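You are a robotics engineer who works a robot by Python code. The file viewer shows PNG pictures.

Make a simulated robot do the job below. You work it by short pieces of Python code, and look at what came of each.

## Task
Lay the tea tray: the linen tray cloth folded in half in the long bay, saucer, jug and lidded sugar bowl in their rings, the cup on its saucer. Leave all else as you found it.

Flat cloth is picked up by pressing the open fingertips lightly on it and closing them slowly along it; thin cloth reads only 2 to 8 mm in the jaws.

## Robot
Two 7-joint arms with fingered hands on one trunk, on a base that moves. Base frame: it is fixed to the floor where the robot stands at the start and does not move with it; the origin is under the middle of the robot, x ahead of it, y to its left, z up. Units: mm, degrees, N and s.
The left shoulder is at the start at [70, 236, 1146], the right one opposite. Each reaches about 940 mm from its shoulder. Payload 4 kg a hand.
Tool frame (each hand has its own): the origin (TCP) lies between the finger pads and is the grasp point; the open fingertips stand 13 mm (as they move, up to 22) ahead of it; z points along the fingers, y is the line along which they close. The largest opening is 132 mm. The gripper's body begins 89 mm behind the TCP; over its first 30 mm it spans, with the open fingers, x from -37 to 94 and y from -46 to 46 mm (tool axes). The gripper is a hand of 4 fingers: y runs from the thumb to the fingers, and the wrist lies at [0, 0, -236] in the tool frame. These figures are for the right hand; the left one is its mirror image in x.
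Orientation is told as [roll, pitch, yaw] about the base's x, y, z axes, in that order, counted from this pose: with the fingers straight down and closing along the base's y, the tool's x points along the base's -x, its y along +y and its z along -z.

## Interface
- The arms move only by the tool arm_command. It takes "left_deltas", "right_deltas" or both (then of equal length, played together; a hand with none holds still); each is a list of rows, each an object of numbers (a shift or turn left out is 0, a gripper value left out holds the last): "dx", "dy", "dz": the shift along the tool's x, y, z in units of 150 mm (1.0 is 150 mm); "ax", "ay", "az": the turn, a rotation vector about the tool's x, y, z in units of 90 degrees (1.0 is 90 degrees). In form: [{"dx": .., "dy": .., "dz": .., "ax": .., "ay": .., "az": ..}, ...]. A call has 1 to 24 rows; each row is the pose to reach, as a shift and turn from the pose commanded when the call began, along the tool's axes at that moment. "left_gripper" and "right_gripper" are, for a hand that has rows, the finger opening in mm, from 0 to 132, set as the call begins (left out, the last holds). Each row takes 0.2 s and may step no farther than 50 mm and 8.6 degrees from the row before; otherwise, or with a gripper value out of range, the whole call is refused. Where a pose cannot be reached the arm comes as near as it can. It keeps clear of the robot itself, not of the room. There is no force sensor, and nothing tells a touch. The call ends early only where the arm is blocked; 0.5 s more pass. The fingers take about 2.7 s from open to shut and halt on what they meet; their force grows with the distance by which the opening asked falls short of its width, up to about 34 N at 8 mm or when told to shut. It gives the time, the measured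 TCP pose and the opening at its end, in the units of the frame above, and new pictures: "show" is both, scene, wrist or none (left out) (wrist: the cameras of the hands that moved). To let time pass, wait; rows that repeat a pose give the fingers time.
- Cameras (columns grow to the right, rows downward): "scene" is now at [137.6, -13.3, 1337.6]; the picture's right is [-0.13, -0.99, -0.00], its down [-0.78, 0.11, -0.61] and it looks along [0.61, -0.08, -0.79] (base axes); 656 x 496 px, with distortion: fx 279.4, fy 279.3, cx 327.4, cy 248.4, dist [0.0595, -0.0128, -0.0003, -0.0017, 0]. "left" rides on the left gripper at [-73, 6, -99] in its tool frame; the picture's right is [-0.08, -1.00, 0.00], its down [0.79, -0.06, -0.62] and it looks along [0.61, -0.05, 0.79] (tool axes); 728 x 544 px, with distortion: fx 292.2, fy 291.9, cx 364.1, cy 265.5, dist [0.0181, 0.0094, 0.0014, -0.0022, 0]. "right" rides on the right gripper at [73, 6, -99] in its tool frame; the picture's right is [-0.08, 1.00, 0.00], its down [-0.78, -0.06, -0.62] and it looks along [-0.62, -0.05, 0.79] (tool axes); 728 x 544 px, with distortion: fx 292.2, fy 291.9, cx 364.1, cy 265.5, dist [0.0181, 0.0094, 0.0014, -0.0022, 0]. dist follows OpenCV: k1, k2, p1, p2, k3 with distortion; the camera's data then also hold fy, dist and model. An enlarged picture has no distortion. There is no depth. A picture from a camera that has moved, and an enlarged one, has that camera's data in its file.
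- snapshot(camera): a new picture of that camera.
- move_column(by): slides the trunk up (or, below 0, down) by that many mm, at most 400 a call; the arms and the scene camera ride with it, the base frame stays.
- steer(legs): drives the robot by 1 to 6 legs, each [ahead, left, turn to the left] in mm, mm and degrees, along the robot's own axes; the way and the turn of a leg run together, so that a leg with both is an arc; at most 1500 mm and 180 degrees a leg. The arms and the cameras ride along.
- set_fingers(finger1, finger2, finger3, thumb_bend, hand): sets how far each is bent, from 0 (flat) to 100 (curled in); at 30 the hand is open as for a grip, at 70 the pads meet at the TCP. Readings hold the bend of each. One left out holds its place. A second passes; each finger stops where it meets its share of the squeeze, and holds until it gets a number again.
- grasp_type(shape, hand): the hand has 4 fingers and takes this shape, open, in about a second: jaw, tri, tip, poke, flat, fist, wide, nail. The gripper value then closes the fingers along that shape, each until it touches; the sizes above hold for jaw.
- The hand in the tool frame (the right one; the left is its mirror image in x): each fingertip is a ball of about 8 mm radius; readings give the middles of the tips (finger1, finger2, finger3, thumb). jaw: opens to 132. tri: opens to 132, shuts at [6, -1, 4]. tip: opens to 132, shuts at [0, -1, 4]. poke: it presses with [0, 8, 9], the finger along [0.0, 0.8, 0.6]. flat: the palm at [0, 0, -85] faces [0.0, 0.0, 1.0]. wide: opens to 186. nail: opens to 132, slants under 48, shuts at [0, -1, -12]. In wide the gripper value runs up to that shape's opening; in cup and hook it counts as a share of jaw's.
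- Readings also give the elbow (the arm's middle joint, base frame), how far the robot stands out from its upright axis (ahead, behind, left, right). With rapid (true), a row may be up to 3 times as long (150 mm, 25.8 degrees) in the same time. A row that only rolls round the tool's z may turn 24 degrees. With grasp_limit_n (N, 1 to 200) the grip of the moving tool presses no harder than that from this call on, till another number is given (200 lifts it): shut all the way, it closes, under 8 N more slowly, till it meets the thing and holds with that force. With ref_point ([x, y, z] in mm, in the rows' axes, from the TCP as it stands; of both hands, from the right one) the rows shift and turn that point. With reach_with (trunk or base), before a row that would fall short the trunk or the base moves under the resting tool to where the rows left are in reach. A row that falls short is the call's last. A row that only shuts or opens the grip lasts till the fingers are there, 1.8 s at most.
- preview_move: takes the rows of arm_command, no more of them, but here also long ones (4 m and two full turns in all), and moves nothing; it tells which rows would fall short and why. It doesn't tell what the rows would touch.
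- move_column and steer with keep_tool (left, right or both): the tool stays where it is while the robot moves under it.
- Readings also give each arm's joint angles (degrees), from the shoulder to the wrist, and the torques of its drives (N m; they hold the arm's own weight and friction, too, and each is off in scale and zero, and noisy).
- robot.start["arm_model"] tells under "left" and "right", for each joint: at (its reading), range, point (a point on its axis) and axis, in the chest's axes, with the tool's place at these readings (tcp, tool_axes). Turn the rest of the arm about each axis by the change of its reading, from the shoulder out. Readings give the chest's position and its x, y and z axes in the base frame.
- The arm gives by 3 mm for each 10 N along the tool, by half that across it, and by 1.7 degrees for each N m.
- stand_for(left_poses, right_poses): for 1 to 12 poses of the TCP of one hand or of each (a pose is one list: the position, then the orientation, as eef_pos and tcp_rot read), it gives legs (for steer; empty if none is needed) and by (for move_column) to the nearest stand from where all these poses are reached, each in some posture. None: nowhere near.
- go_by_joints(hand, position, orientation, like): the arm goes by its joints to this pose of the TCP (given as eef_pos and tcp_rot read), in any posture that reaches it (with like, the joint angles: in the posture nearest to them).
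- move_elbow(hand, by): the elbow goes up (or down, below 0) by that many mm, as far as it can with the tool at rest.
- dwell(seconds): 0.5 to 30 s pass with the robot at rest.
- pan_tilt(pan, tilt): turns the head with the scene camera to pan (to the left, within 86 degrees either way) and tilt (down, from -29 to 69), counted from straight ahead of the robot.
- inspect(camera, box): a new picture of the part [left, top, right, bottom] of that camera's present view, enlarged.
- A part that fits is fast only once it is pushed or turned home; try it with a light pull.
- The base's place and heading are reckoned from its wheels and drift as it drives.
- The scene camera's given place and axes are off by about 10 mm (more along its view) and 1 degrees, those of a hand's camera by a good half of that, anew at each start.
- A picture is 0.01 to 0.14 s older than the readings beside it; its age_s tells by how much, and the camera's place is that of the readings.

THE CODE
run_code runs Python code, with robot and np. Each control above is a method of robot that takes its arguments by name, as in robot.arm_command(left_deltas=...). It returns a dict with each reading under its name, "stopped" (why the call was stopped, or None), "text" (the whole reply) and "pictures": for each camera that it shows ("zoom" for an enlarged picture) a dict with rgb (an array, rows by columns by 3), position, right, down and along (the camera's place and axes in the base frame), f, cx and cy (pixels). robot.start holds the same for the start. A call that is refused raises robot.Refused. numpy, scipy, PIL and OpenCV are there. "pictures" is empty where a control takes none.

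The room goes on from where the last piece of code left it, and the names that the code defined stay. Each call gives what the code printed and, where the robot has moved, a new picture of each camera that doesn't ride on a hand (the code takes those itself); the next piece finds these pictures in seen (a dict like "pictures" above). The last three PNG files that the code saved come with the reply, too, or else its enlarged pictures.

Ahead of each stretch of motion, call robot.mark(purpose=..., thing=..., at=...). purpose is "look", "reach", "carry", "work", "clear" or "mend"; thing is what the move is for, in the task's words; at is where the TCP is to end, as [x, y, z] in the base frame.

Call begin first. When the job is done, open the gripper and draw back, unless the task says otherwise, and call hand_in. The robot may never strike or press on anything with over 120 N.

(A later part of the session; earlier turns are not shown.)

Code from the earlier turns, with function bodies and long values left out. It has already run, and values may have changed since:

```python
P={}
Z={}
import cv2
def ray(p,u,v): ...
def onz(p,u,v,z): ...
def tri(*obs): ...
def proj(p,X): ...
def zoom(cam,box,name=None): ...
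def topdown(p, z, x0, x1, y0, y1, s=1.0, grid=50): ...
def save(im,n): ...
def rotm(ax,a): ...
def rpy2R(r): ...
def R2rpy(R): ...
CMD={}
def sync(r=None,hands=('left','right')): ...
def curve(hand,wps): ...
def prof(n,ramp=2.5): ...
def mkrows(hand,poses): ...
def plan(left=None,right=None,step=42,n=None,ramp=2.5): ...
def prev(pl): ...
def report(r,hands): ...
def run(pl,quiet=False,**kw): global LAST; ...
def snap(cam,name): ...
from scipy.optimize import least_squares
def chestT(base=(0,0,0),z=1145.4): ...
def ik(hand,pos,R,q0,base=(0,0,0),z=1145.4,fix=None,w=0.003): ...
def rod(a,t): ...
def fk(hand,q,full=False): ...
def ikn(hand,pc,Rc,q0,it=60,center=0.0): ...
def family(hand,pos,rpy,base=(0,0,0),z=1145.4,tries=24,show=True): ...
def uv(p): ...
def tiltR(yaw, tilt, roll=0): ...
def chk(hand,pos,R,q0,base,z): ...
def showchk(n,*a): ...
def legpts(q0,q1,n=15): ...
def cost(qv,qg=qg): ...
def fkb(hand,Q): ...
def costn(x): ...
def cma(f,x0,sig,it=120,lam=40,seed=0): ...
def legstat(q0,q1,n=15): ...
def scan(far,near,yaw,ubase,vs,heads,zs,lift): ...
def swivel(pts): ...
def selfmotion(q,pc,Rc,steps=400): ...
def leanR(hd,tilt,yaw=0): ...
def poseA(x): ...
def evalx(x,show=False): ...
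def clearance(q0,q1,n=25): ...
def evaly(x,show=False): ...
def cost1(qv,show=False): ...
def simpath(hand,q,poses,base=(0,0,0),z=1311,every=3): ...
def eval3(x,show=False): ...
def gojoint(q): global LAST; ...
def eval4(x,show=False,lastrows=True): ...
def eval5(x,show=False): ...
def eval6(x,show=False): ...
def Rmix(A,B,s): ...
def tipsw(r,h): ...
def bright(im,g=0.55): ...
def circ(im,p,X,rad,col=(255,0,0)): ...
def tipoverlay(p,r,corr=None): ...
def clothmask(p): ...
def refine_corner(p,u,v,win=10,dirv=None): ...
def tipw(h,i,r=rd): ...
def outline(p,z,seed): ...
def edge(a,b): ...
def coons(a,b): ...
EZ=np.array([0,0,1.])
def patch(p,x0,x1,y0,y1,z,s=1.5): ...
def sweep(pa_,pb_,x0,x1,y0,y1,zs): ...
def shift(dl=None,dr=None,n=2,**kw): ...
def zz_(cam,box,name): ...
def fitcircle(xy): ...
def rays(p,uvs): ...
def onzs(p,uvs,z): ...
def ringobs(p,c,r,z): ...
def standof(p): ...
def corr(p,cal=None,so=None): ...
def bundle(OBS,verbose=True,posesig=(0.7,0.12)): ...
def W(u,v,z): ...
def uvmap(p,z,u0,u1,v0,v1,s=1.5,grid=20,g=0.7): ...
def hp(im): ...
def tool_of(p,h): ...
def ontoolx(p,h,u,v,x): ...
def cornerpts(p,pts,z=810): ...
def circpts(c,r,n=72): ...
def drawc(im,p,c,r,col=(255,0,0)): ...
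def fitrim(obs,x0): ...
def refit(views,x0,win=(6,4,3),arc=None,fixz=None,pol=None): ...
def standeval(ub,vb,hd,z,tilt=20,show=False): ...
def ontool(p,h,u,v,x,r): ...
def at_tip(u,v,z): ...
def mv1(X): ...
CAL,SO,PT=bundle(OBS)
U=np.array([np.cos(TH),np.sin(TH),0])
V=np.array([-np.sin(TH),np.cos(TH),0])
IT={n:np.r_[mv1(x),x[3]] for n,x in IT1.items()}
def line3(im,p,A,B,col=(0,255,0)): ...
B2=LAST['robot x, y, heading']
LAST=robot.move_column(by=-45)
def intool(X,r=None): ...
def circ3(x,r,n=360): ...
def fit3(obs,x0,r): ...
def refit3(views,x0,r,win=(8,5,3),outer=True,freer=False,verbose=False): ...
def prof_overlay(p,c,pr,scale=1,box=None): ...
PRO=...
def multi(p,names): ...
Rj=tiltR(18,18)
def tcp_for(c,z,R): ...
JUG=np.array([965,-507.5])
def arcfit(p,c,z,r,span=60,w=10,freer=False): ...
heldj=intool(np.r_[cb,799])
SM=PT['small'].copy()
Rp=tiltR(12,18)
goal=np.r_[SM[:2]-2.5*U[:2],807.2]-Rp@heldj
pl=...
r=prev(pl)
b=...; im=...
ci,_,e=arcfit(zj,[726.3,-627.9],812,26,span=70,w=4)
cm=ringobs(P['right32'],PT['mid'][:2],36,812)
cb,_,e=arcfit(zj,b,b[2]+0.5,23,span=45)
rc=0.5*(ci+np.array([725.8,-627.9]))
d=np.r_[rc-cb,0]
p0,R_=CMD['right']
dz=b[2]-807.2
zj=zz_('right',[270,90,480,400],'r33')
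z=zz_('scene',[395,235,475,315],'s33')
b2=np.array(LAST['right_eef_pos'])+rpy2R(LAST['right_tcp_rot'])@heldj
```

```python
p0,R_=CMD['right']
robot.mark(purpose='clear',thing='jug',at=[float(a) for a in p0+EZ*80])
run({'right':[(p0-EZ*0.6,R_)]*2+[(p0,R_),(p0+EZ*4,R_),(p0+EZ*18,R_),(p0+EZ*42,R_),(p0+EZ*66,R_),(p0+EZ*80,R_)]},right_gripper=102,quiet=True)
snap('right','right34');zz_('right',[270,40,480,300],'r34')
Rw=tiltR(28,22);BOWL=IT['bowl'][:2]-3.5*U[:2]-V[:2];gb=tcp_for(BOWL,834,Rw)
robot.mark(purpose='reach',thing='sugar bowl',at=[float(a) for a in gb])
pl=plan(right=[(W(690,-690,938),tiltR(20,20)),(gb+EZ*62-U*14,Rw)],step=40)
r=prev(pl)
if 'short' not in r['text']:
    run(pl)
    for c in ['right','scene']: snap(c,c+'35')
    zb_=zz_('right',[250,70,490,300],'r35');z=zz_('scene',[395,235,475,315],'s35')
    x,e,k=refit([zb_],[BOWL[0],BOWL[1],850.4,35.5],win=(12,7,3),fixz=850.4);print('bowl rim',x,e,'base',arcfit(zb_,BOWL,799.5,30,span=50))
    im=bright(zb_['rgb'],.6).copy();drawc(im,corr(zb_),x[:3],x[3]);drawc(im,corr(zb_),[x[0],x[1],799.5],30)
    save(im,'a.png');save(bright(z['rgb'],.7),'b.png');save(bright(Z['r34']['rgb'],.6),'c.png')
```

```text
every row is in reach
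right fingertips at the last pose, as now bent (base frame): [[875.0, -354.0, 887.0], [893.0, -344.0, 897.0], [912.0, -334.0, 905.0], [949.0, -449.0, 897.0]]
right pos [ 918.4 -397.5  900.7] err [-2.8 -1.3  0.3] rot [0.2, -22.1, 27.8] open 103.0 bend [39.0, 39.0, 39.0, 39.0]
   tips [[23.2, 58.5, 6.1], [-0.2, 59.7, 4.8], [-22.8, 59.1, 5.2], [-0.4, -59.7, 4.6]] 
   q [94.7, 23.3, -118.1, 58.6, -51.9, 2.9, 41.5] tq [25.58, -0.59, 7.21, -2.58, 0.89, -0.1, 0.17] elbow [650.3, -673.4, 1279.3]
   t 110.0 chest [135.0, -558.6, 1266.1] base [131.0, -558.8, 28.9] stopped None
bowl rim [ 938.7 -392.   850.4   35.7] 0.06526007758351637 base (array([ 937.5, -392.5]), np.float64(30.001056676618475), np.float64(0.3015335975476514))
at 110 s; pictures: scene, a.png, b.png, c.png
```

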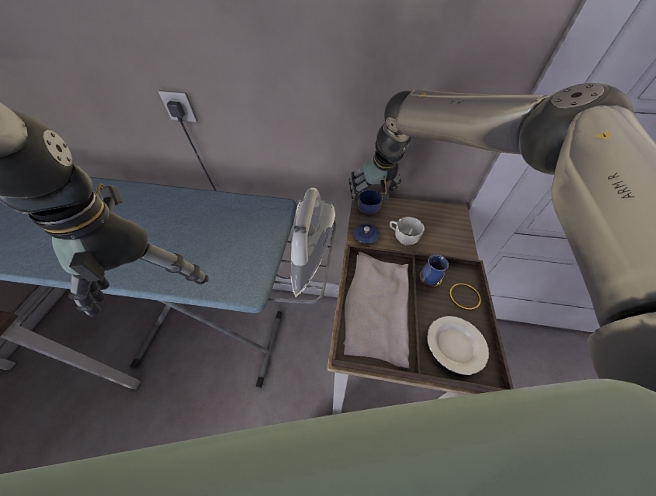

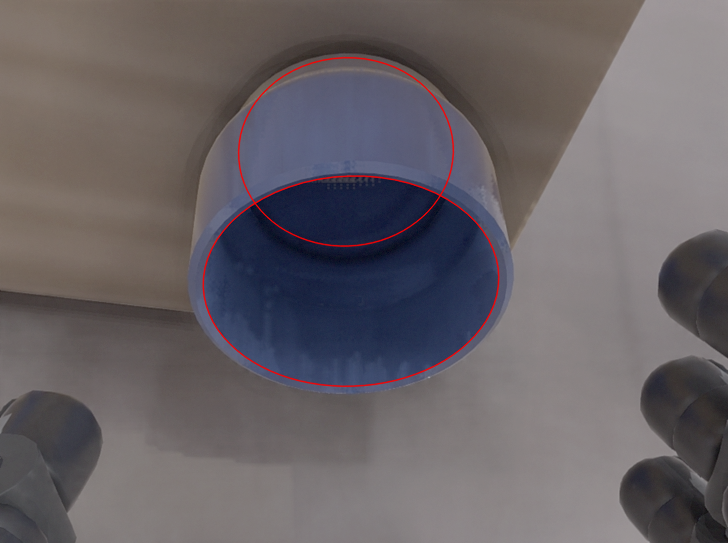

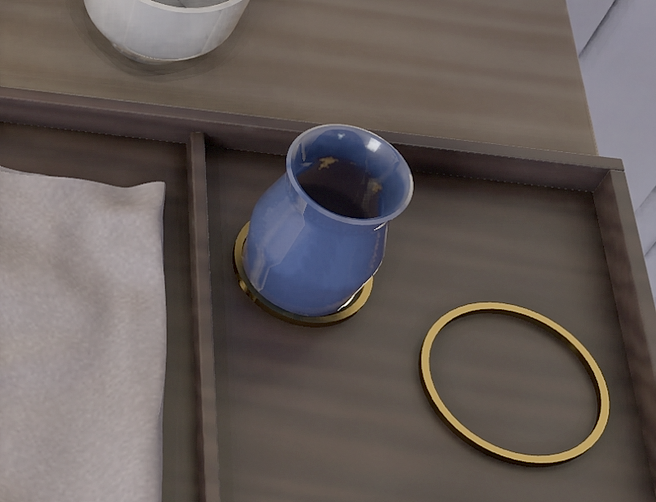

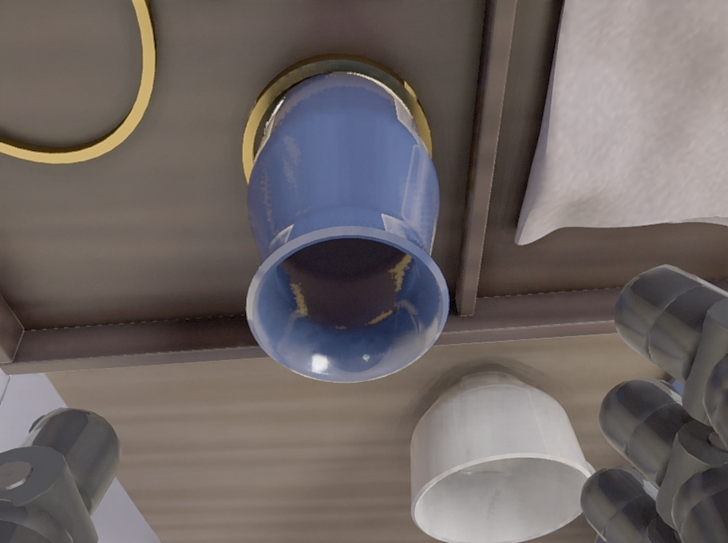

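```python
BOWL=np.array([938.5,-392.2]);gb=tcp_for(BOWL,834,Rw)
off=np.array(LAST['right_eef_pos'])-CMD['right'][0]
pl=plan(right=[(gb-off+EZ*30-U*3,Rw),(gb-off,Rw)],step=22);r=prev(pl)
if 'short' not in r['text']:
    run(pl);snap('right','right36')
    x,e,k=refit([P['right36']],[BOWL[0],BOWL[1],850.4,35.7],win=(8,5,3),fixz=850.4);print('rim',x,e)
    T=tipsw(LAST,'right');d=np.r_[x[:2]-0.5*(T[1]+T[3])[:2],0];print('off centre',d,T[:,2])
    if np.linalg.norm(d)<4:
        run({'right':[(CMD['right'][0]+d,Rw)]*5},right_gripper=0,grasp_limit_n=12)
        snap('right','right37');zb_=zz_('right',[250,110,490,380],'r37')
        x,e,k=refit([zb_],x,win=(14,8,3),fixz=850.4);print('rim',x,e,'base',arcfit(zb_,x,799.5,31,span=45))
        im=bright(zb_['rgb'],.6).copy();drawc(im,corr(zb_),x[:3],x[3]);drawc(im,corr(zb_),[x[0],x[1],799.5],31);save(im,'a.png')
    else: save(bright(P['right36']['rgb']),'a.png')
```

```text
every row is in reach
right fingertips at the last pose, as now bent (base frame): [[893.0, -349.0, 825.0], [911.0, -338.0, 834.0], [930.0, -328.0, 843.0], [967.0, -443.0, 835.0]]
right pos [ 937.4 -391.8  837.5] err [-2.  -0.7 -0.5] rot [0.2, -22.1, 27.9] open 103.0 bend [39.0, 39.0, 39.0, 39.0]
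   tips [[23.2, 58.5, 6.1], [-0.2, 59.7, 4.8], [-22.8, 59.1, 5.2], [-0.4, -59.7, 4.6]] 
   q [86.4, 17.0, -119.5, 43.7, -46.4, 6.3, 36.9] tq [26.68, 0.54, 5.54, -3.49, 0.88, -0.11, 0.18] elbow [637.4, -635.0, 1230.6]
   t 111.3 chest [135.2, -558.4, 1266.1] base [131.1, -558.8, 28.9] stopped None
rim [ 938.1 -392.4  850.4   36. ] 0.05058302843444021
off centre [-1.1 -1.6  0. ] [823.3 833.3 841.5 833.2]
right pos [ 936.1 -392.8  837.9] err [-2.2 -0.1 -0.1] rot [0.2, -22.2, 27.9] open 77.5 bend [47.0, 48.0, 50.0, 45.0]
   tips [[22.9, 46.8, 5.7], [-0.5, 45.4, 5.3], [-22.8, 41.1, 5.3], [0.4, -50.0, 4.1]] 
   q [86.5, 17.4, -119.3, 44.4, -46.5, 6.0, 37.1] tq [26.4, 0.21, 4.97, -3.73, 0.7, -0.09, 0.14] elbow [642.2, -640.3, 1232.9]
   t 112.7 chest [135.2, -558.3, 1266.1] base [131.0, -558.8, 28.9] stopped None
rim [ 936.2 -394.3  850.4   35.1] 0.03673865565520499 base (array([ 937.3, -393.7]), np.float64(31.00074453108746), np.float64(0.10735503467833318))
at 113 s; pictures: scene, a.png
```

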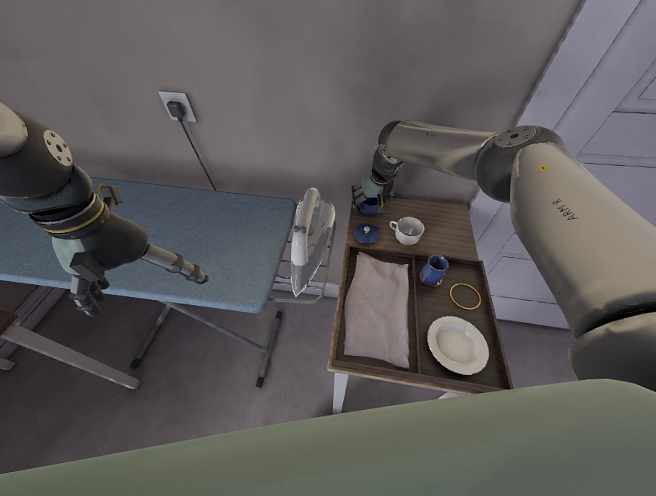

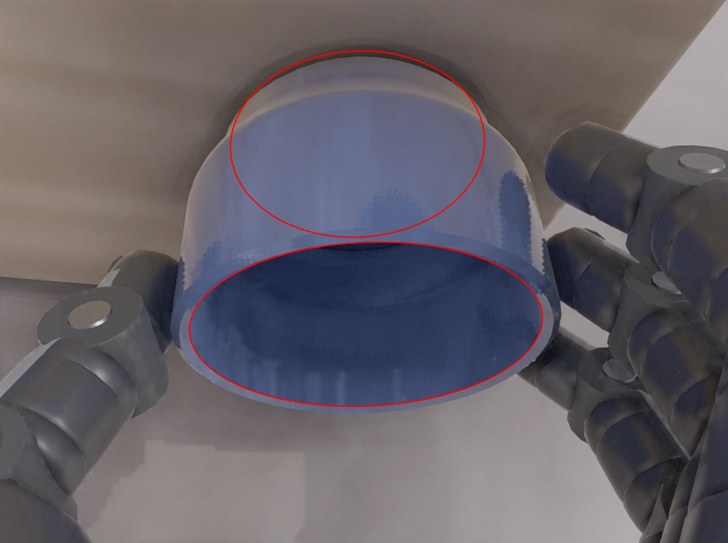

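```python
r=robot.snapshot(camera='right');print({k:r[k] for k in r if k in('clock','right_opening','right_bend','right_fingertips','right_eef_pos')})
zb_=zz_('right',[250,110,570,380],'r37b');save(bright(zb_['rgb'],.55),'a.png')
z=zz_('scene',[345,165,405,225],'s37');save(bright(z['rgb'],.6),'b.png')
```

```text
{}
at 113 s; pictures: a.png, b.png
```

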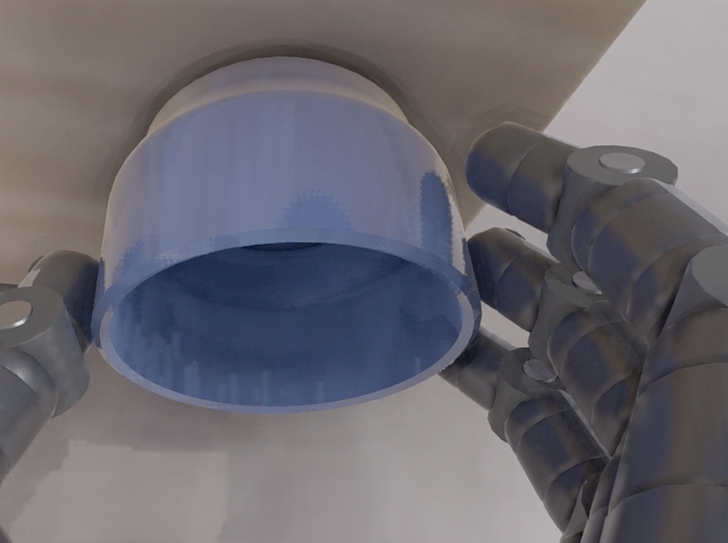

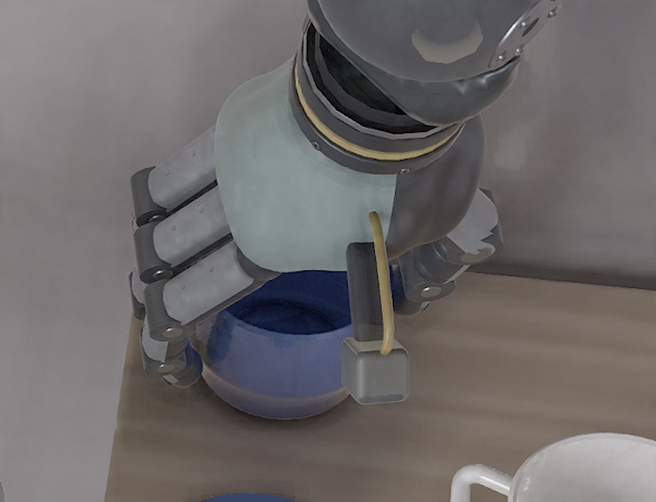

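```python
run({'right':[CMD['right']]*3},right_gripper=0,grasp_limit_n=12)
snap('right','right38');zb_=zz_('right',[250,110,490,380],'r38')
x,e,k=refit([zb_],x,win=(14,8,3),fixz=850.4);print('rim',x,e,'base',arcfit(zb_,x,799.5,31,span=45))
im=bright(zb_['rgb'],.6).copy();drawc(im,corr(zb_),x[:3],x[3]);drawc(im,corr(zb_),[x[0],x[1],799.5],31);save(im,'a.png')
```

```text
right pos [ 936.4 -393.3  837.8] err [-1.9 -0.6 -0.2] rot [0.2, -22.2, 27.8] open 67.8 bend [52.0, 48.0, 52.0, 48.0]
   tips [[22.8, 38.6, 5.3], [-0.2, 43.9, 5.0], [-22.1, 38.1, 4.8], [-0.8, -46.3, 4.8]] 
   q [86.5, 17.4, -119.3, 44.4, -46.4, 6.0, 37.1] tq [26.28, -0.04, 5.48, -3.33, 0.92, 0.03, 0.14] elbow [640.8, -638.8, 1230.0]
   t 114.0 chest [135.3, -558.5, 1266.1] base [131.1, -558.8, 28.9] stopped None
rim [ 936.4 -394.7  850.4   35.1] 0.03748238046884675 base (array([ 937.5, -394.1]), np.float64(31.00076189871129), np.float64(0.1027055151189149))
at 114 s; pictures: scene, a.png
```

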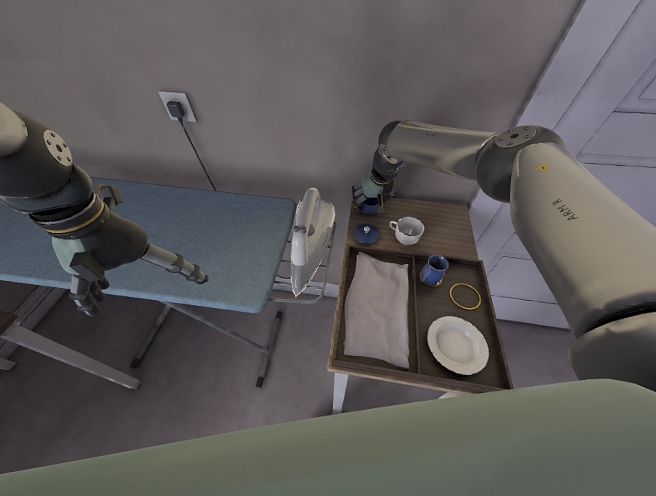

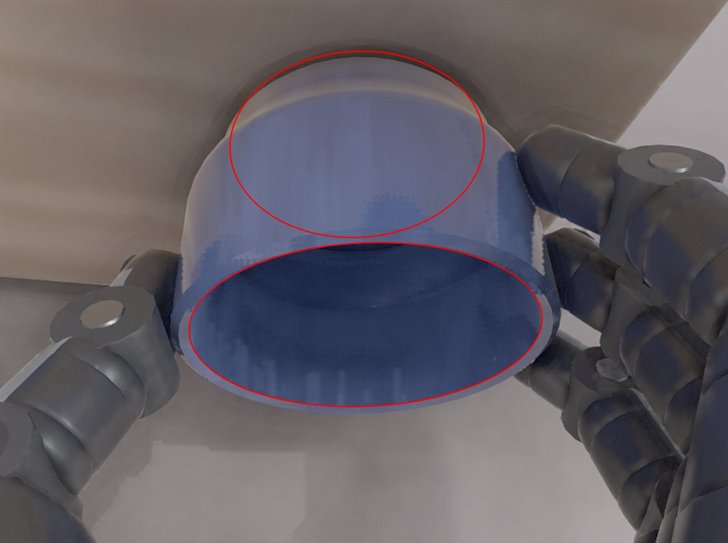

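```python
heldb=intool(np.array([937.3,-394.2,799]));print(heldb)
MID=PT['mid'].copy();Rp=tiltR(40,22)
goal=np.r_[MID[:2]+[-3.1,-0.7],807.2]-Rp@heldb
robot.mark(purpose='carry',thing='sugar bowl',at=[float(a) for a in goal])
p0,R_=CMD['right']
pl=plan(right=[(p0+EZ*45-U*3,R_),(W(770,-650,930),tiltR(30,22)),(W(630,-800,948),tiltR(35,22)),(goal+EZ*85+U*12-V*6,tiltR(39,22)),(goal+EZ*26,Rp)],step=30)
print(len(pl['right']))
for p,R in pl['right']:
    b=p+R@heldb;print(np.round(uv(b)),round(b[2]),'gap cup',round(np.linalg.norm(b[:2]-IT['cup'][:2])-79),'jug',round(np.linalg.norm(b[:2]-SM[:2])-66))
simpath('right',np.array(LAST['right_joint angles']),pl['right'],B2,1268,every=3)
r=prev(pl)
```

```text
[14.3 -1.3 36.1]
20
[ 830. -589.] 809 gap cup 89 jug 247
[ 829. -589.] 829 gap cup 89 jug 246
[ 823. -593.] 857 gap cup 81 jug 238
[ 807. -611.] 873 gap cup 57 jug 215
[ 789. -631.] 884 gap cup 30 jug 189
[ 770. -652.] 891 gap cup 2 jug 162
[ 751. -673.] 896 gap cup -26 jug 135
[ 732. -695.] 900 gap cup -55 jug 108
[ 713. -717.] 903 gap cup -72 jug 82
[ 694. -739.] 906 gap cup -45 jug 57
[ 675. -760.] 907 gap cup -16 jug 34
[ 654. -780.] 909 gap cup 13 jug 13
[ 632. -800.] 909 gap cup 42 jug -2
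[ 610. -818.] 908 gap cup 70 jug -8
[ 586. -835.] 906 gap cup 99 jug -1
[ 562. -850.] 901 gap cup 127 jug 15
[ 538. -859.] 891 gap cup 151 jug 30
[ 530. -857.] 863 gap cup 156 jug 32
[ 527. -855.] 842 gap cup 156 jug 31
[ 527. -853.] 833 gap cup 156 jug 30
    0 [ 938. -393.  847.] e 0 [  86.   17. -118.   42.  -48.    6.   35.] m 29 [ 639. -632. 1231.]
    3 [ 920. -419.  912.] e 0 [  93.   28. -112.   61.  -55.   -0.   37.] m 29 [ 653. -694. 1276.]
    6 [ 879. -492.  935.] e 0 [  98.   44. -111.   84.  -58.   -6.   38.] m 26 [ 648. -792. 1296.]
    9 [ 838. -568.  944.] e 0 [ 102.   59. -112.  100.  -59.   -9.   36.] m 25 [ 620. -879. 1299.]
    12 [ 791. -642.  948.] e 0 [ 104.   74. -112.  113.  -62.  -11.   30.] m 22 [ 570. -957. 1287.]
    15 [ 733. -706.  940.] e 0 [ 102.   91. -109.  124.  -63.  -13.   21.] m 20 [  499. -1020.  1265.]
    18 [ 700. -718.  881.] e 0 [  91.   94. -111.  126.  -51.  -18.   14.] m 18 [  481. -1031.  1258.]
    19 [ 699. -717.  872.] e 0 [  88.   93. -111.  125.  -49.  -19.   13.] m 19 [  484. -1029.  1258.]
every row is in reach
right fingertips at the last pose, as now bent (base frame): [[658.0, -701.0, 858.0], [671.0, -683.0, 867.0], [691.0, -674.0, 876.0], [729.0, -752.0, 868.0]]
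at 114 s; pictures: scene
```

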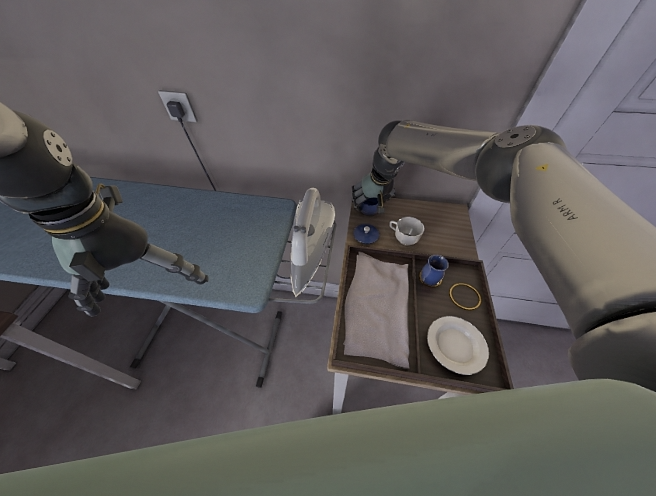

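```python
run(pl)
for c in ['right','scene']: snap(c,c+'39')
zb_=zz_('right',[250,80,490,380],'r39');z=zz_('scene',[405,240,505,340],'s39')
b=np.array(LAST['right_eef_pos'])+rpy2R(LAST['right_tcp_rot'])@heldb
x,e,k=refit([zb_],np.r_[b[:2],b[2]+50.7,35.5],win=(12,7,3),fixz=b[2]+50.7)
cb,_,e2=arcfit(zb_,b,b[2]+0.5,31,span=45);rg_=ringobs(zb_,MID[:2]+[-3,-1],36,812);ci=arcfit(zb_,MID[:2]+[-3,-1],812,34,span=60,w=6)
print('expected',b,'rim',x,'base',cb,e2,'ring',rg_[:3],ci)
im=bright(zb_['rgb'],.6).copy();drawc(im,corr(zb_),x[:3],x[3]);drawc(im,corr(zb_),np.r_[cb,b[2]+.5],31);drawc(im,corr(zb_),np.r_[ci[0],812],34,(0,255,0));save(im,'a.png');save(bright(z['rgb'],.7),'b.png')
```

```text
right pos [ 697.6 -716.7  872.3] err [-1.9  0.3  0.3] rot [0.3, -22.2, 39.7] open 67.5 bend [52.0, 49.0, 52.0, 48.0]
   tips [[22.8, 38.6, 5.3], [-0.8, 42.8, 5.6], [-22.1, 38.1, 4.8], [-0.8, -46.3, 4.8]] 
   q [103.9, 93.3, -125.8, 126.0, -50.1, -19.6, 13.4] tq [7.86, -3.99, 8.19, 1.58, 0.99, 0.02, 0.18] elbow [483.1, -1033.1, 1250.3]
   t 119.0 chest [133.7, -561.1, 1267.5] base [131.0, -558.8, 28.9] stopped None
expected [ 698.6 -717.3  833.5] rim [ 699.2 -716.9  884.2   35.4] base [ 699.6 -716.4] 0.12038371239930079 ring (array([ 702.4, -718. ]), np.float64(35.8241224315568), 14) (array([ 702.3, -718.3]), np.float64(34.000276705107694), np.float64(0.03694582150921377))
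at 119 s; pictures: scene, a.png, b.png
```

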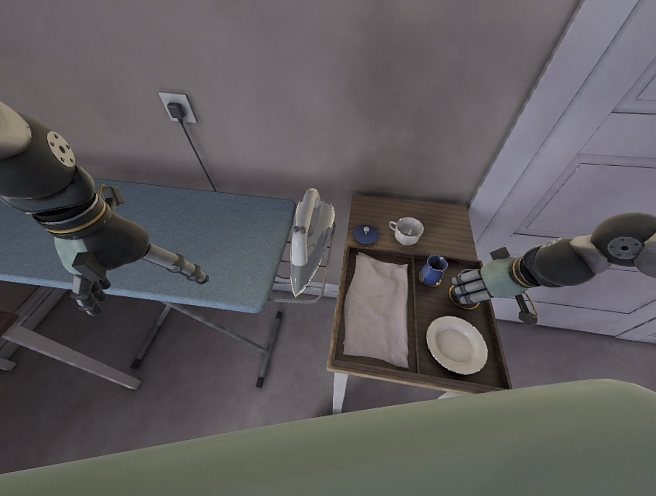

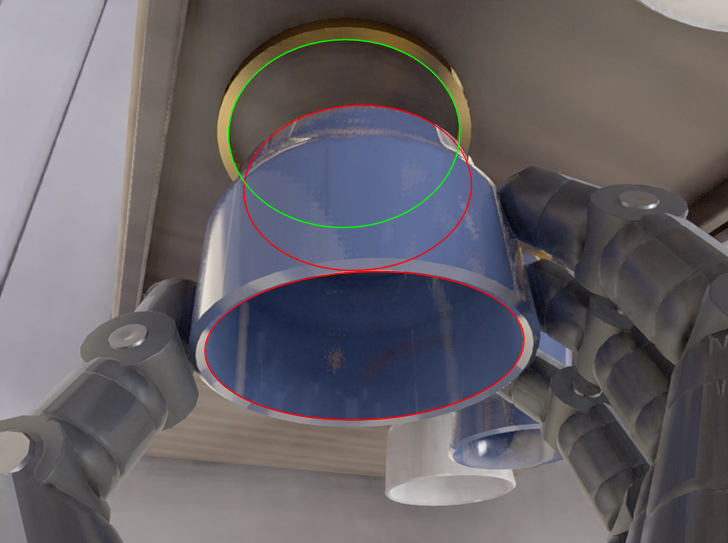

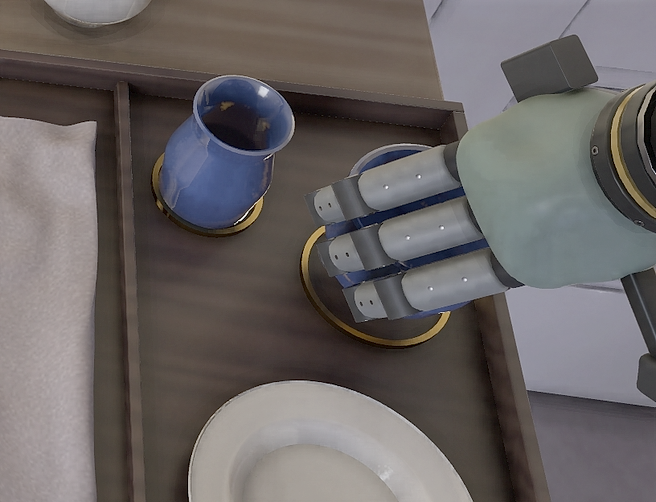

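```python
d=np.r_[np.array([702.3,-718.2])-x[:2],0];p0,R_=CMD['right'];dz=b[2]-807.2
run({'right':[(p0+d*a-EZ*dz*s,R_) for a,s in((.6,.2),(1,.5),(1,.75),(1,.92),(1,1.02))]})
for c in ['right','scene']: snap(c,c+'40')
zb_=zz_('right',[250,80,490,380],'r40');z=zz_('scene',[405,240,505,340],'s40')
b=np.array(LAST['right_eef_pos'])+rpy2R(LAST['right_tcp_rot'])@heldb
x,e,k=refit([zb_],np.r_[b[:2],b[2]+50.7,35.5],win=(12,7,3),fixz=b[2]+50.7);print('base',b,'rim',x,'ring',ringobs(zb_,[702.3,-718.2],36,812)[:3])
save(bright(zb_['rgb'],.6),'a.png');save(bright(z['rgb'],.7),'b.png')
```

```text
right pos [ 701.2 -718.2  843.2] err [-1.3  0.1 -2. ] rot [0.3, -22.2, 39.7] open 67.5 bend [52.0, 49.0, 52.0, 48.0]
   tips [[22.8, 38.6, 5.3], [-0.8, 42.8, 5.6], [-22.1, 38.1, 4.8], [-0.4, -44.4, 4.1]] 
   q [100.3, 91.0, -128.2, 122.9, -43.3, -20.3, 10.8] tq [8.06, -1.97, 7.53, 0.71, 0.68, -0.01, 0.1] elbow [493.1, -1026.6, 1254.5]
   t 120.4 chest [133.5, -561.1, 1267.5] base [131.1, -558.8, 28.9] stopped None
base [ 702.2 -718.8  804.4] rim [ 706.8 -715.1  855.1   37.2] ring (array([ 705.8, -713.6]), np.float64(39.62568769009136), 9)
at 120 s; pictures: scene, a.png, b.png
```

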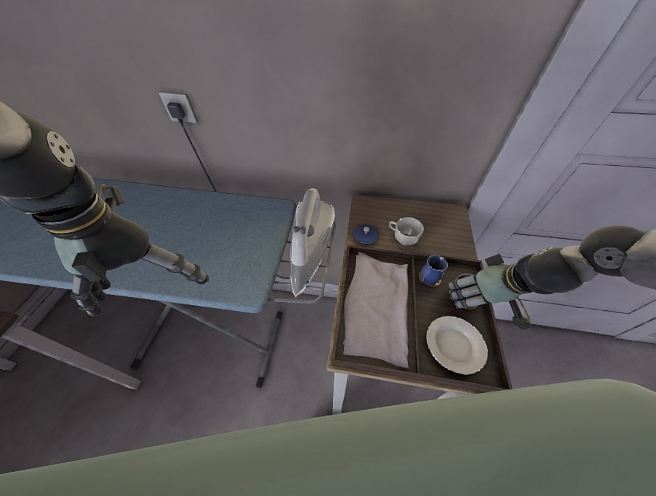

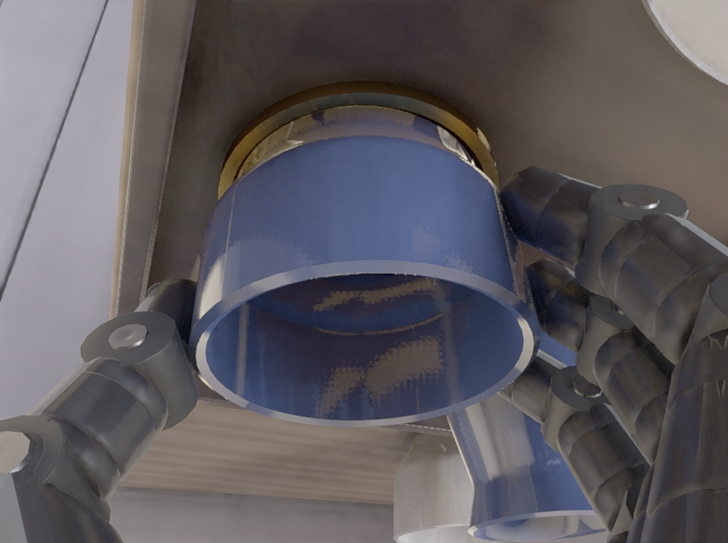

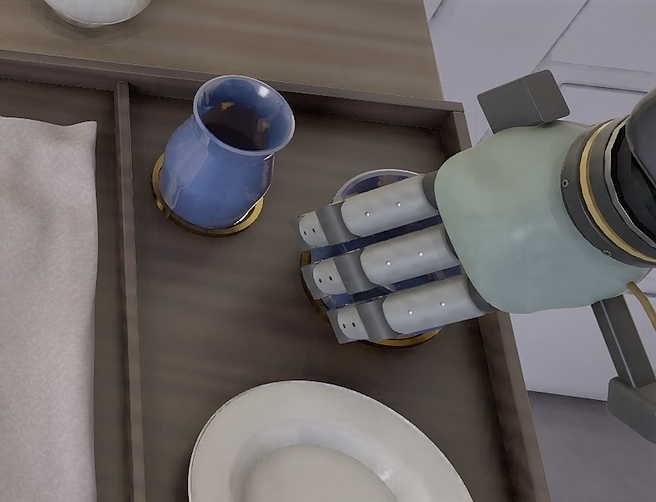

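```python
p0,R_=CMD['right']
robot.mark(purpose='clear',thing='sugar bowl',at=[float(a) for a in p0+EZ*85])
run({'right':[(p0,R_)]*2+[(p0+EZ*1,R_),(p0+EZ*6,R_),(p0+EZ*22,R_),(p0+EZ*46,R_),(p0+EZ*70,R_),(p0+EZ*84,R_)]},right_gripper=96,quiet=True)
snap('right','right41');zz_('right',[250,20,490,280],'r41')
Rl=tiltR(20,0);LID=IT['lid'][:2]-2*U[:2]-0.7*V[:2];gl=tcp_for(LID,829,Rl)
robot.mark(purpose='reach',thing='sugar bowl lid',at=[float(a) for a in gl])
pl=plan(right=[(W(610,-725,935),tiltR(29,10)),(gl+EZ*48-U*8,Rl)],step=40)
r=prev(pl)
if 'short' not in r['text']:
    run(pl,right_gripper=46)
    for c in ['right','scene']: snap(c,c+'42')
    zl=zz_('right',[260,60,480,290],'r42');z=zz_('scene',[405,240,505,340],'s42')
    x,e,k=refit([zl],[LID[0],LID[1],808.8,40.2],win=(12,7,3),fixz=808.8);print('lid',x,e)
    im=bright(zl['rgb'],.6).copy();drawc(im,corr(zl),x[:3],x[3]);drawc(im,corr(zl),[x[0],x[1],830],9)
    save(im,'a.png');save(bright(z['rgb'],.7),'b.png');save(bright(Z['r41']['rgb'],.6),'c.png')
```

```text
every row is in reach
right fingertips at the last pose, as now bent (base frame): [[770.0, -376.0, 876.0], [791.0, -367.0, 877.0], [813.0, -359.0, 877.0], [830.0, -473.0, 878.0]]
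right pos [ 809.2 -417.2  883.5] err [-3.1  1.7  1.8] rot [0.1, 0.0, 20.2] open 45.9 bend [57.0, 56.0, 57.0, 56.0]
   tips [[23.0, 30.0, 5.4], [0.0, 31.2, 5.0], [-22.4, 29.9, 4.7], [-0.3, -31.9, 3.4]] 
   q [93.2, 18.5, -114.0, 56.9, -71.8, 14.9, 48.8] tq [26.18, 0.37, 6.51, -2.4, 0.11, 0.12, 0.18] elbow [641.9, -643.9, 1273.7]
   t 127.0 chest [133.9, -559.0, 1266.4] base [131.0, -558.8, 28.9] stopped None
lid [ 820.6 -418.3  808.8   40.1] 0.14398576176369376
at 127 s; pictures: scene, a.png, b.png, c.png
```

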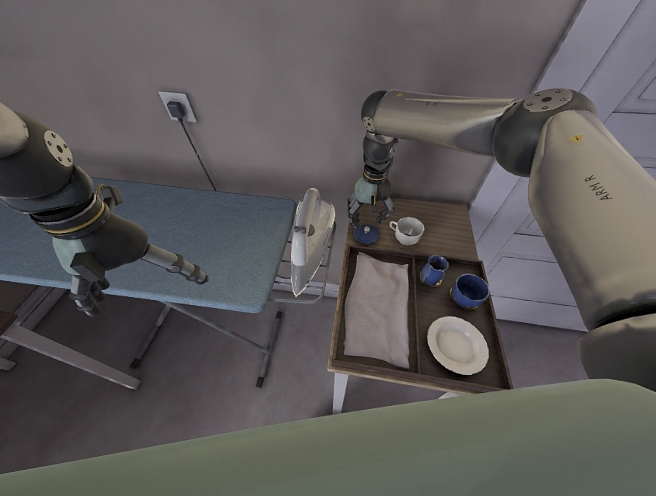

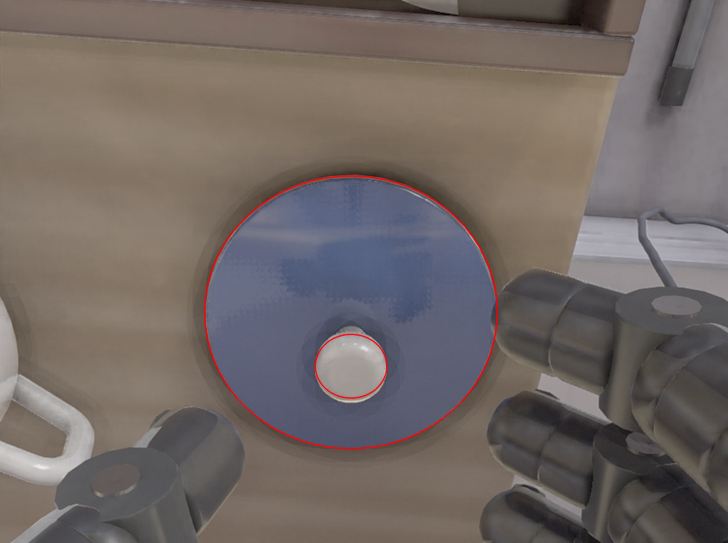

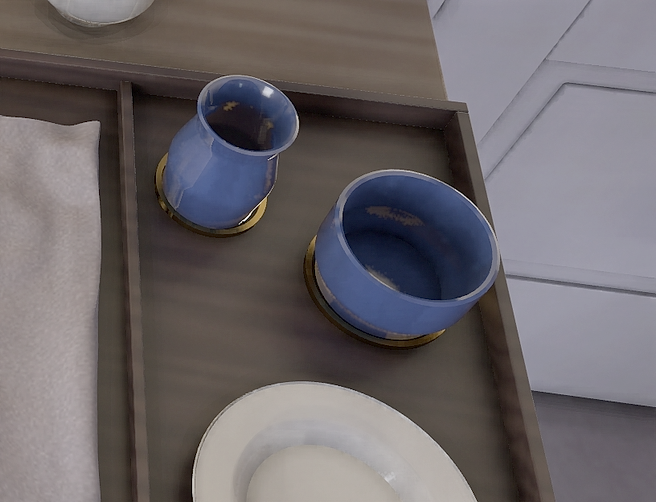

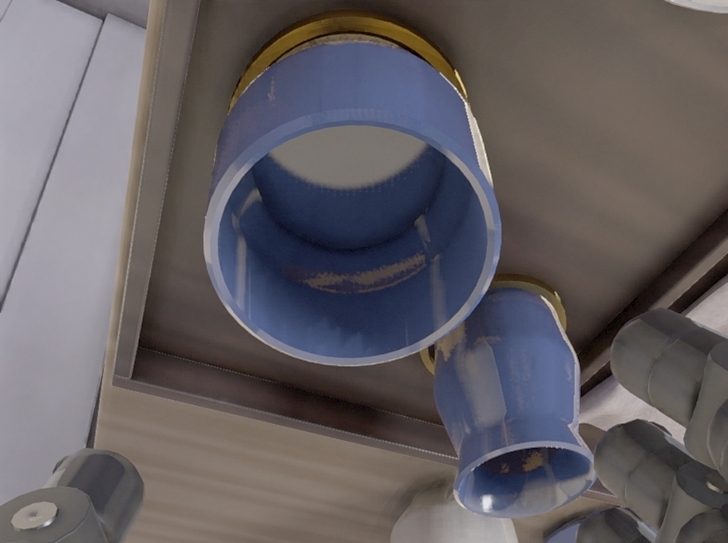

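```python
LID=x[:2].copy();gl=tcp_for(LID,829.3,Rl)
off=np.array(LAST['right_eef_pos'])-CMD['right'][0]
pl=plan(right=[(gl-off+EZ*18,Rl),(gl-off,Rl)],step=18);run(pl);snap('right','right43');zl=zz_('right',[240,90,500,340],'r43')
x,e,k=refit([zl],[LID[0],LID[1],808.8,40.2],win=(10,6,3),fixz=808.8);print('lid',x,e)
T=tipsw(LAST,'right');d=np.r_[x[:2]-0.5*(T[1]+T[3])[:2],829.3-0.5*(T[1,2]+T[3,2])];print('off centre',d)
im=tipoverlay(zl,LAST,corr);drawc(im,corr(zl),x[:3],x[3]);drawc(im,corr(zl),[x[0],x[1],830],9);save(im,'a.png')
if np.linalg.norm(d)<4:
    run({'right':[(CMD['right'][0]+d,Rl)]*8},right_gripper=0,grasp_limit_n=9)
    snap('right','right44');zl=zz_('right',[240,90,500,340],'r44')
    y,e=refit3([zl],np.r_[x[:3],0,0],40.2,win=(10,6,3));print('lid',np.round(y,2).tolist(),e)
    save(bright(zl['rgb'],.6),'b.png')
```

```text
right pos [ 820.6 -418.7  832.4] err [-2.9  0.7  0.2] rot [0.1, 0.0, 20.2] open 45.9 bend [57.0, 56.0, 57.0, 56.0]
   tips [[23.0, 30.0, 5.4], [0.0, 31.2, 5.0], [-22.4, 29.9, 4.7], [-0.3, -31.9, 3.4]] 
   q [87.7, 15.0, -116.3, 47.5, -67.7, 16.0, 44.9] tq [25.13, -0.29, 5.04, -2.98, 0.25, 0.28, 0.06] elbow [633.4, -625.2, 1238.6]
   t 128.3 chest [133.8, -559.0, 1266.4] base [131.1, -558.8, 28.9] stopped None
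lid [ 820.5 -417.9  808.8   40. ] 0.12216045091904111
off centre [-0.4  1.1  1.1]
right pos [ 822.5 -417.9  833. ] err [-0.6  0.4 -0.3] rot [0.1, 0.0, 20.2] open 8.5 bend [70.0, 64.0, 70.0, 66.0]
   tips [[23.1, 7.2, 5.9], [-0.1, 17.8, 6.1], [-23.8, 7.4, 6.4], [0.3, -16.6, 3.6]] 
   q [87.7, 14.8, -116.3, 47.2, -67.9, 16.2, 44.8] tq [25.25, -0.06, 5.2, -2.63, 0.16, 0.17, 0.15] elbow [637.0, -620.0, 1238.2]
   t 130.4 chest [133.9, -558.9, 1266.4] base [131.1, -558.8, 28.9] stopped None
lid [821.83, -417.36, 808.24, 0.42, -2.32, 40.2] 0.054495499919200927
at 130 s; pictures: scene, a.png, b.png
```

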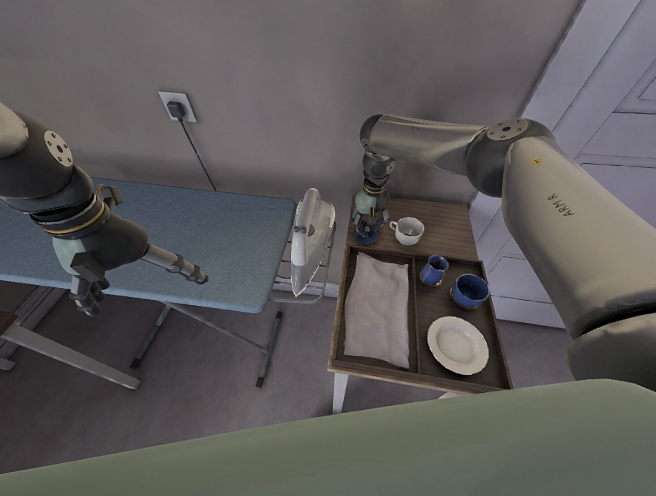

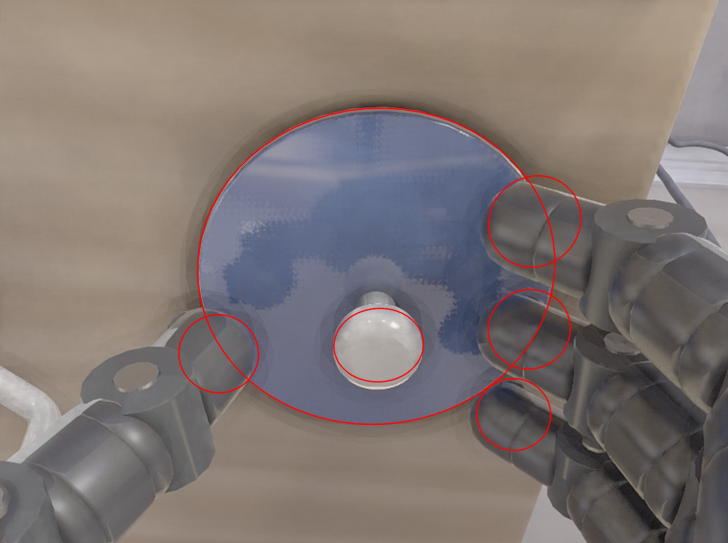

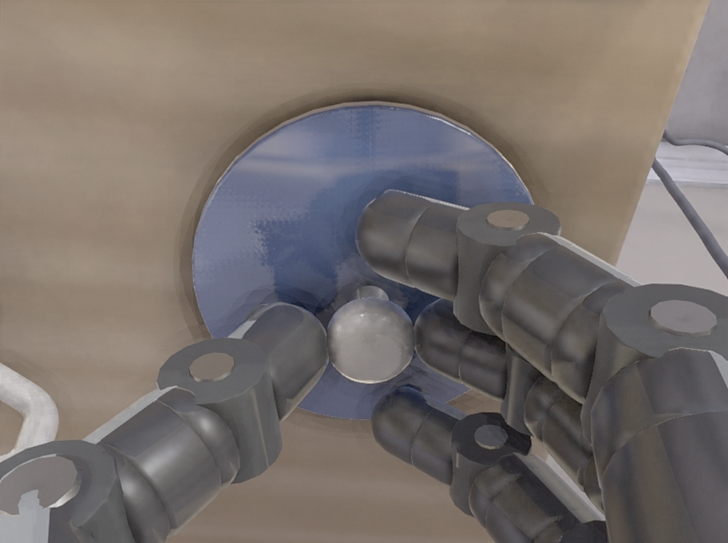

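```python
xb,e,k=refit([Z['r41']],[702.3,-718.2,857.8,35.6],win=(14,8,4),fixz=857.8);print('bowl by hand',xb,e)
xs,e,k=refit([Z['s42']],[704,-718,857.8,35.6],win=(8,5,3),fixz=857.8);print('bowl by scene',xs,e)
x,e,k=refit([Z['r44']],[821,-417.6,808.8,40.1],win=(8,5,3),fixz=808.8);print('lid',x)
heldl=intool(x);print(heldl)
Rp=tiltR(20,0);BW=np.array([702.3,-718.2])
goal=np.r_[BW,861.5]-Rp@heldl
robot.mark(purpose='carry',thing='sugar bowl lid',at=[float(a) for a in goal])
p0,R_=CMD['right']
pl=plan(right=[(p0+EZ*45,R_),(W(670,-640,926),Rp),(W(590,-765,940),Rp),(goal+EZ*45+U*6+V*6,Rp),(goal+EZ*28,Rp)],step=28)
for p,R in pl['right']:
    b=p+R@heldl;print(np.round(uv(b)),round(b[2]-10),'gap cup',round(np.linalg.norm(b[:2]-IT['cup'][:2])-80),'jug',round(np.linalg.norm(b[:2]-SM[:2])-66))
r=prev(pl)
if 'short' not in r['text']:
    run(pl)
    for c in ['right','scene']: snap(c,c+'45')
    zl=zz_('right',[240,70,500,340],'r45');z=zz_('scene',[430,235,530,335],'s45')
    b=np.array(LAST['right_eef_pos'])+rpy2R(LAST['right_tcp_rot'])@heldl
    y,e=refit3([zl],np.r_[b,0,0],40.1,win=(14,8,3));print('expected',b,'lid',np.round(y,2).tolist(),e)
    im=bright(zl['rgb'],.6).copy();drawc(im,corr(zl),b,40.1);drawc(im,corr(zl),np.r_[BW,857.8],39,(0,255,0));save(np.hstack([bright(zl['rgb'],.6),im]),'a.png');save(bright(z['rgb'],.7),'b.png')
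```

```text
bowl by hand [ 705.5 -716.9  857.8   37.5] 0.31760183836553857
bowl by scene [ 704.3 -717.7  857.8   35.5] 0.20613234137221156
lid [ 821.6 -417.3  808.8   40.4]
[ 0.6  0.9 24.2]
[ 711. -587.] 808 gap cup 43 jug 162
[ 711. -587.] 827 gap cup 43 jug 162
[ 710. -589.] 853 gap cup 41 jug 160
[ 698. -603.] 872 gap cup 27 jug 141
[ 683. -621.] 884 gap cup 13 jug 118
[ 668. -641.] 892 gap cup 2 jug 93
[ 653. -663.] 897 gap cup -4 jug 67
[ 639. -685.] 900 gap cup -2 jug 40
[ 625. -707.] 903 gap cup 8 jug 14
[ 611. -730.] 905 gap cup 24 jug -12
[ 597. -753.] 906 gap cup 44 jug -38
[ 582. -775.] 906 gap cup 66 jug -58
[ 568. -798.] 905 gap cup 89 jug -38
[ 554. -820.] 903 gap cup 113 jug -12
[ 540. -842.] 899 gap cup 138 jug 14
[ 531. -852.] 888 gap cup 151 jug 27
[ 529. -854.] 880 gap cup 154 jug 30
every row is in reach
right fingertips at the last pose, as now bent (base frame): [[677.0, -721.0, 907.0], [695.0, -703.0, 907.0], [721.0, -705.0, 907.0], [707.0, -735.0, 909.0]]
right pos [ 702.1 -719.5  913.4] err [-1.1 -0.7 -0.3] rot [0.2, 0.0, 20.2] open 6.2 bend [73.0, 64.0, 73.0, 67.0]
   tips [[23.2, 1.9, 3.0], [-0.1, 17.8, 6.1], [-23.1, 1.9, 2.4], [0.9, -12.5, 3.4]] 
   q [109.3, 74.1, -120.6, 114.7, -76.7, -0.3, 47.8] tq [12.88, -4.73, 8.42, 0.0, 0.14, 0.14, 0.15] elbow [567.8, -960.9, 1293.8]
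   t 134.9 chest [132.5, -559.4, 1268.8] base [131.0, -558.8, 28.9] stopped None
expected [ 701.2 -718.8  889.2] lid [700.35, -719.6, 887.9, -4.8, -4.23, 40.1] 0.11027068474529117
at 135 s; pictures: scene, a.png, b.png
```

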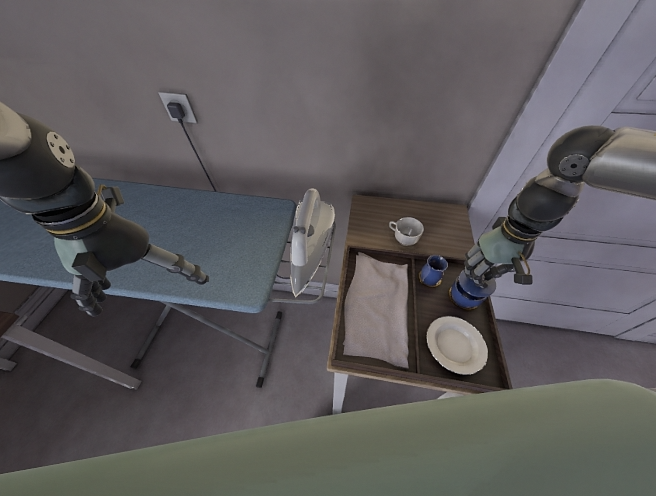

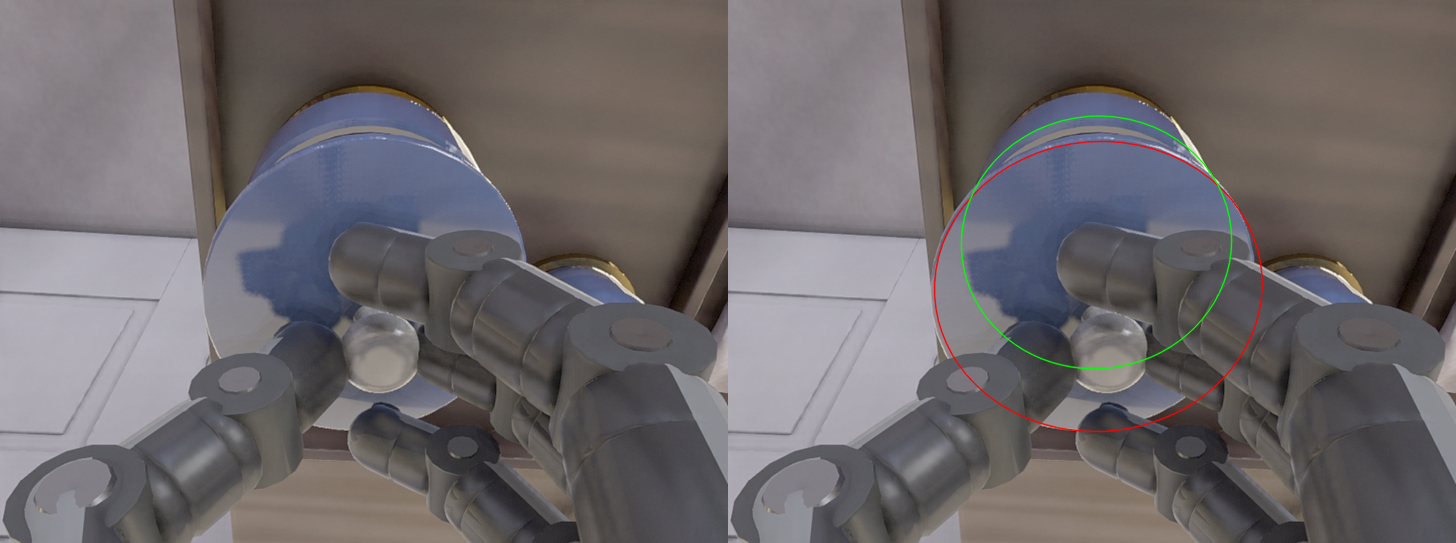

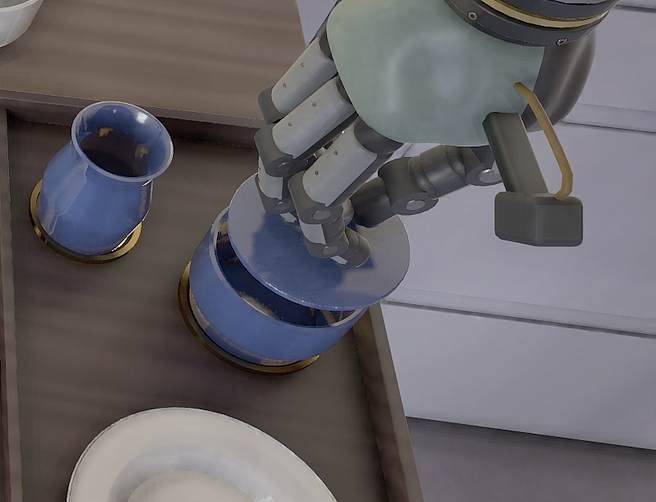

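```python
zl=Z['r45'];zs=zz_('scene',[445,260,505,320],'s45b')
ci=arcfit(zl,BW,857.8,35.6,span=40,w=5);print('bowl inner by hand',ci)
X=onzs(corr(zl),[(285,157),(310,139),(340,129),(370,126),(400,129),(430,138),(448,148)],857.8)[:,:2]
s=least_squares(lambda c:np.linalg.norm(X-c,axis=1)-35.6,BW);print('by hand picks',s.x,np.abs(s.fun).max())
xs,e,k=refit([Z['s42']],[704,-718,857.8,35.6],win=(8,5,3),fixz=857.8)
y,e=refit3([zl],np.r_[b,-4,-4],40.1,win=(8,5,3));print('lid hand',np.round(y,2).tolist(),e)
y2,e=refit3([zs],y[:5]+[2,1,0,0,0],40.1,win=(10,6,3));print('lid scene',np.round(y2,2).tolist(),e)
cs,e,k=refit([zs],[702,-718,888,40],win=(10,6,3),fixz=y[2]);print('lid scene level',cs,e,'bowl scene',xs)
ims=[]
for p,yy in((zl,y),(zs,y)):
    im=bright(p['rgb'],.6).copy();cv2.polylines(im,[np.round(proj(corr(p),circ3(yy,40.1)[0])*8).astype(np.int32)],True,(255,0,0),1,cv2.LINE_AA,3);drawc(im,corr(p),np.r_[s.x,857.8],35.6,(0,255,0));ims.append(im)
save(ims[0],'a.png');save(ims[1],'b.png')
```

```text
bowl inner by hand (array([ 702.6, -718.4]), np.float64(35.6003424268887), np.float64(0.14391445451217777))
by hand picks [ 701.  -718.1] 0.31495516907902754
lid hand [700.35, -719.59, 887.88, -4.97, -4.35, 40.1] 0.09860956174656524
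lid scene [702.63, -718.84, 886.92, -5.81, -4.61, 40.1] 0.08515074172608098
lid scene level [ 698.7 -716.5  887.9   39.5] 0.322579956132515 bowl scene [ 704.3 -717.7  857.8   35.5]
at 135 s; pictures: a.png, b.png
```

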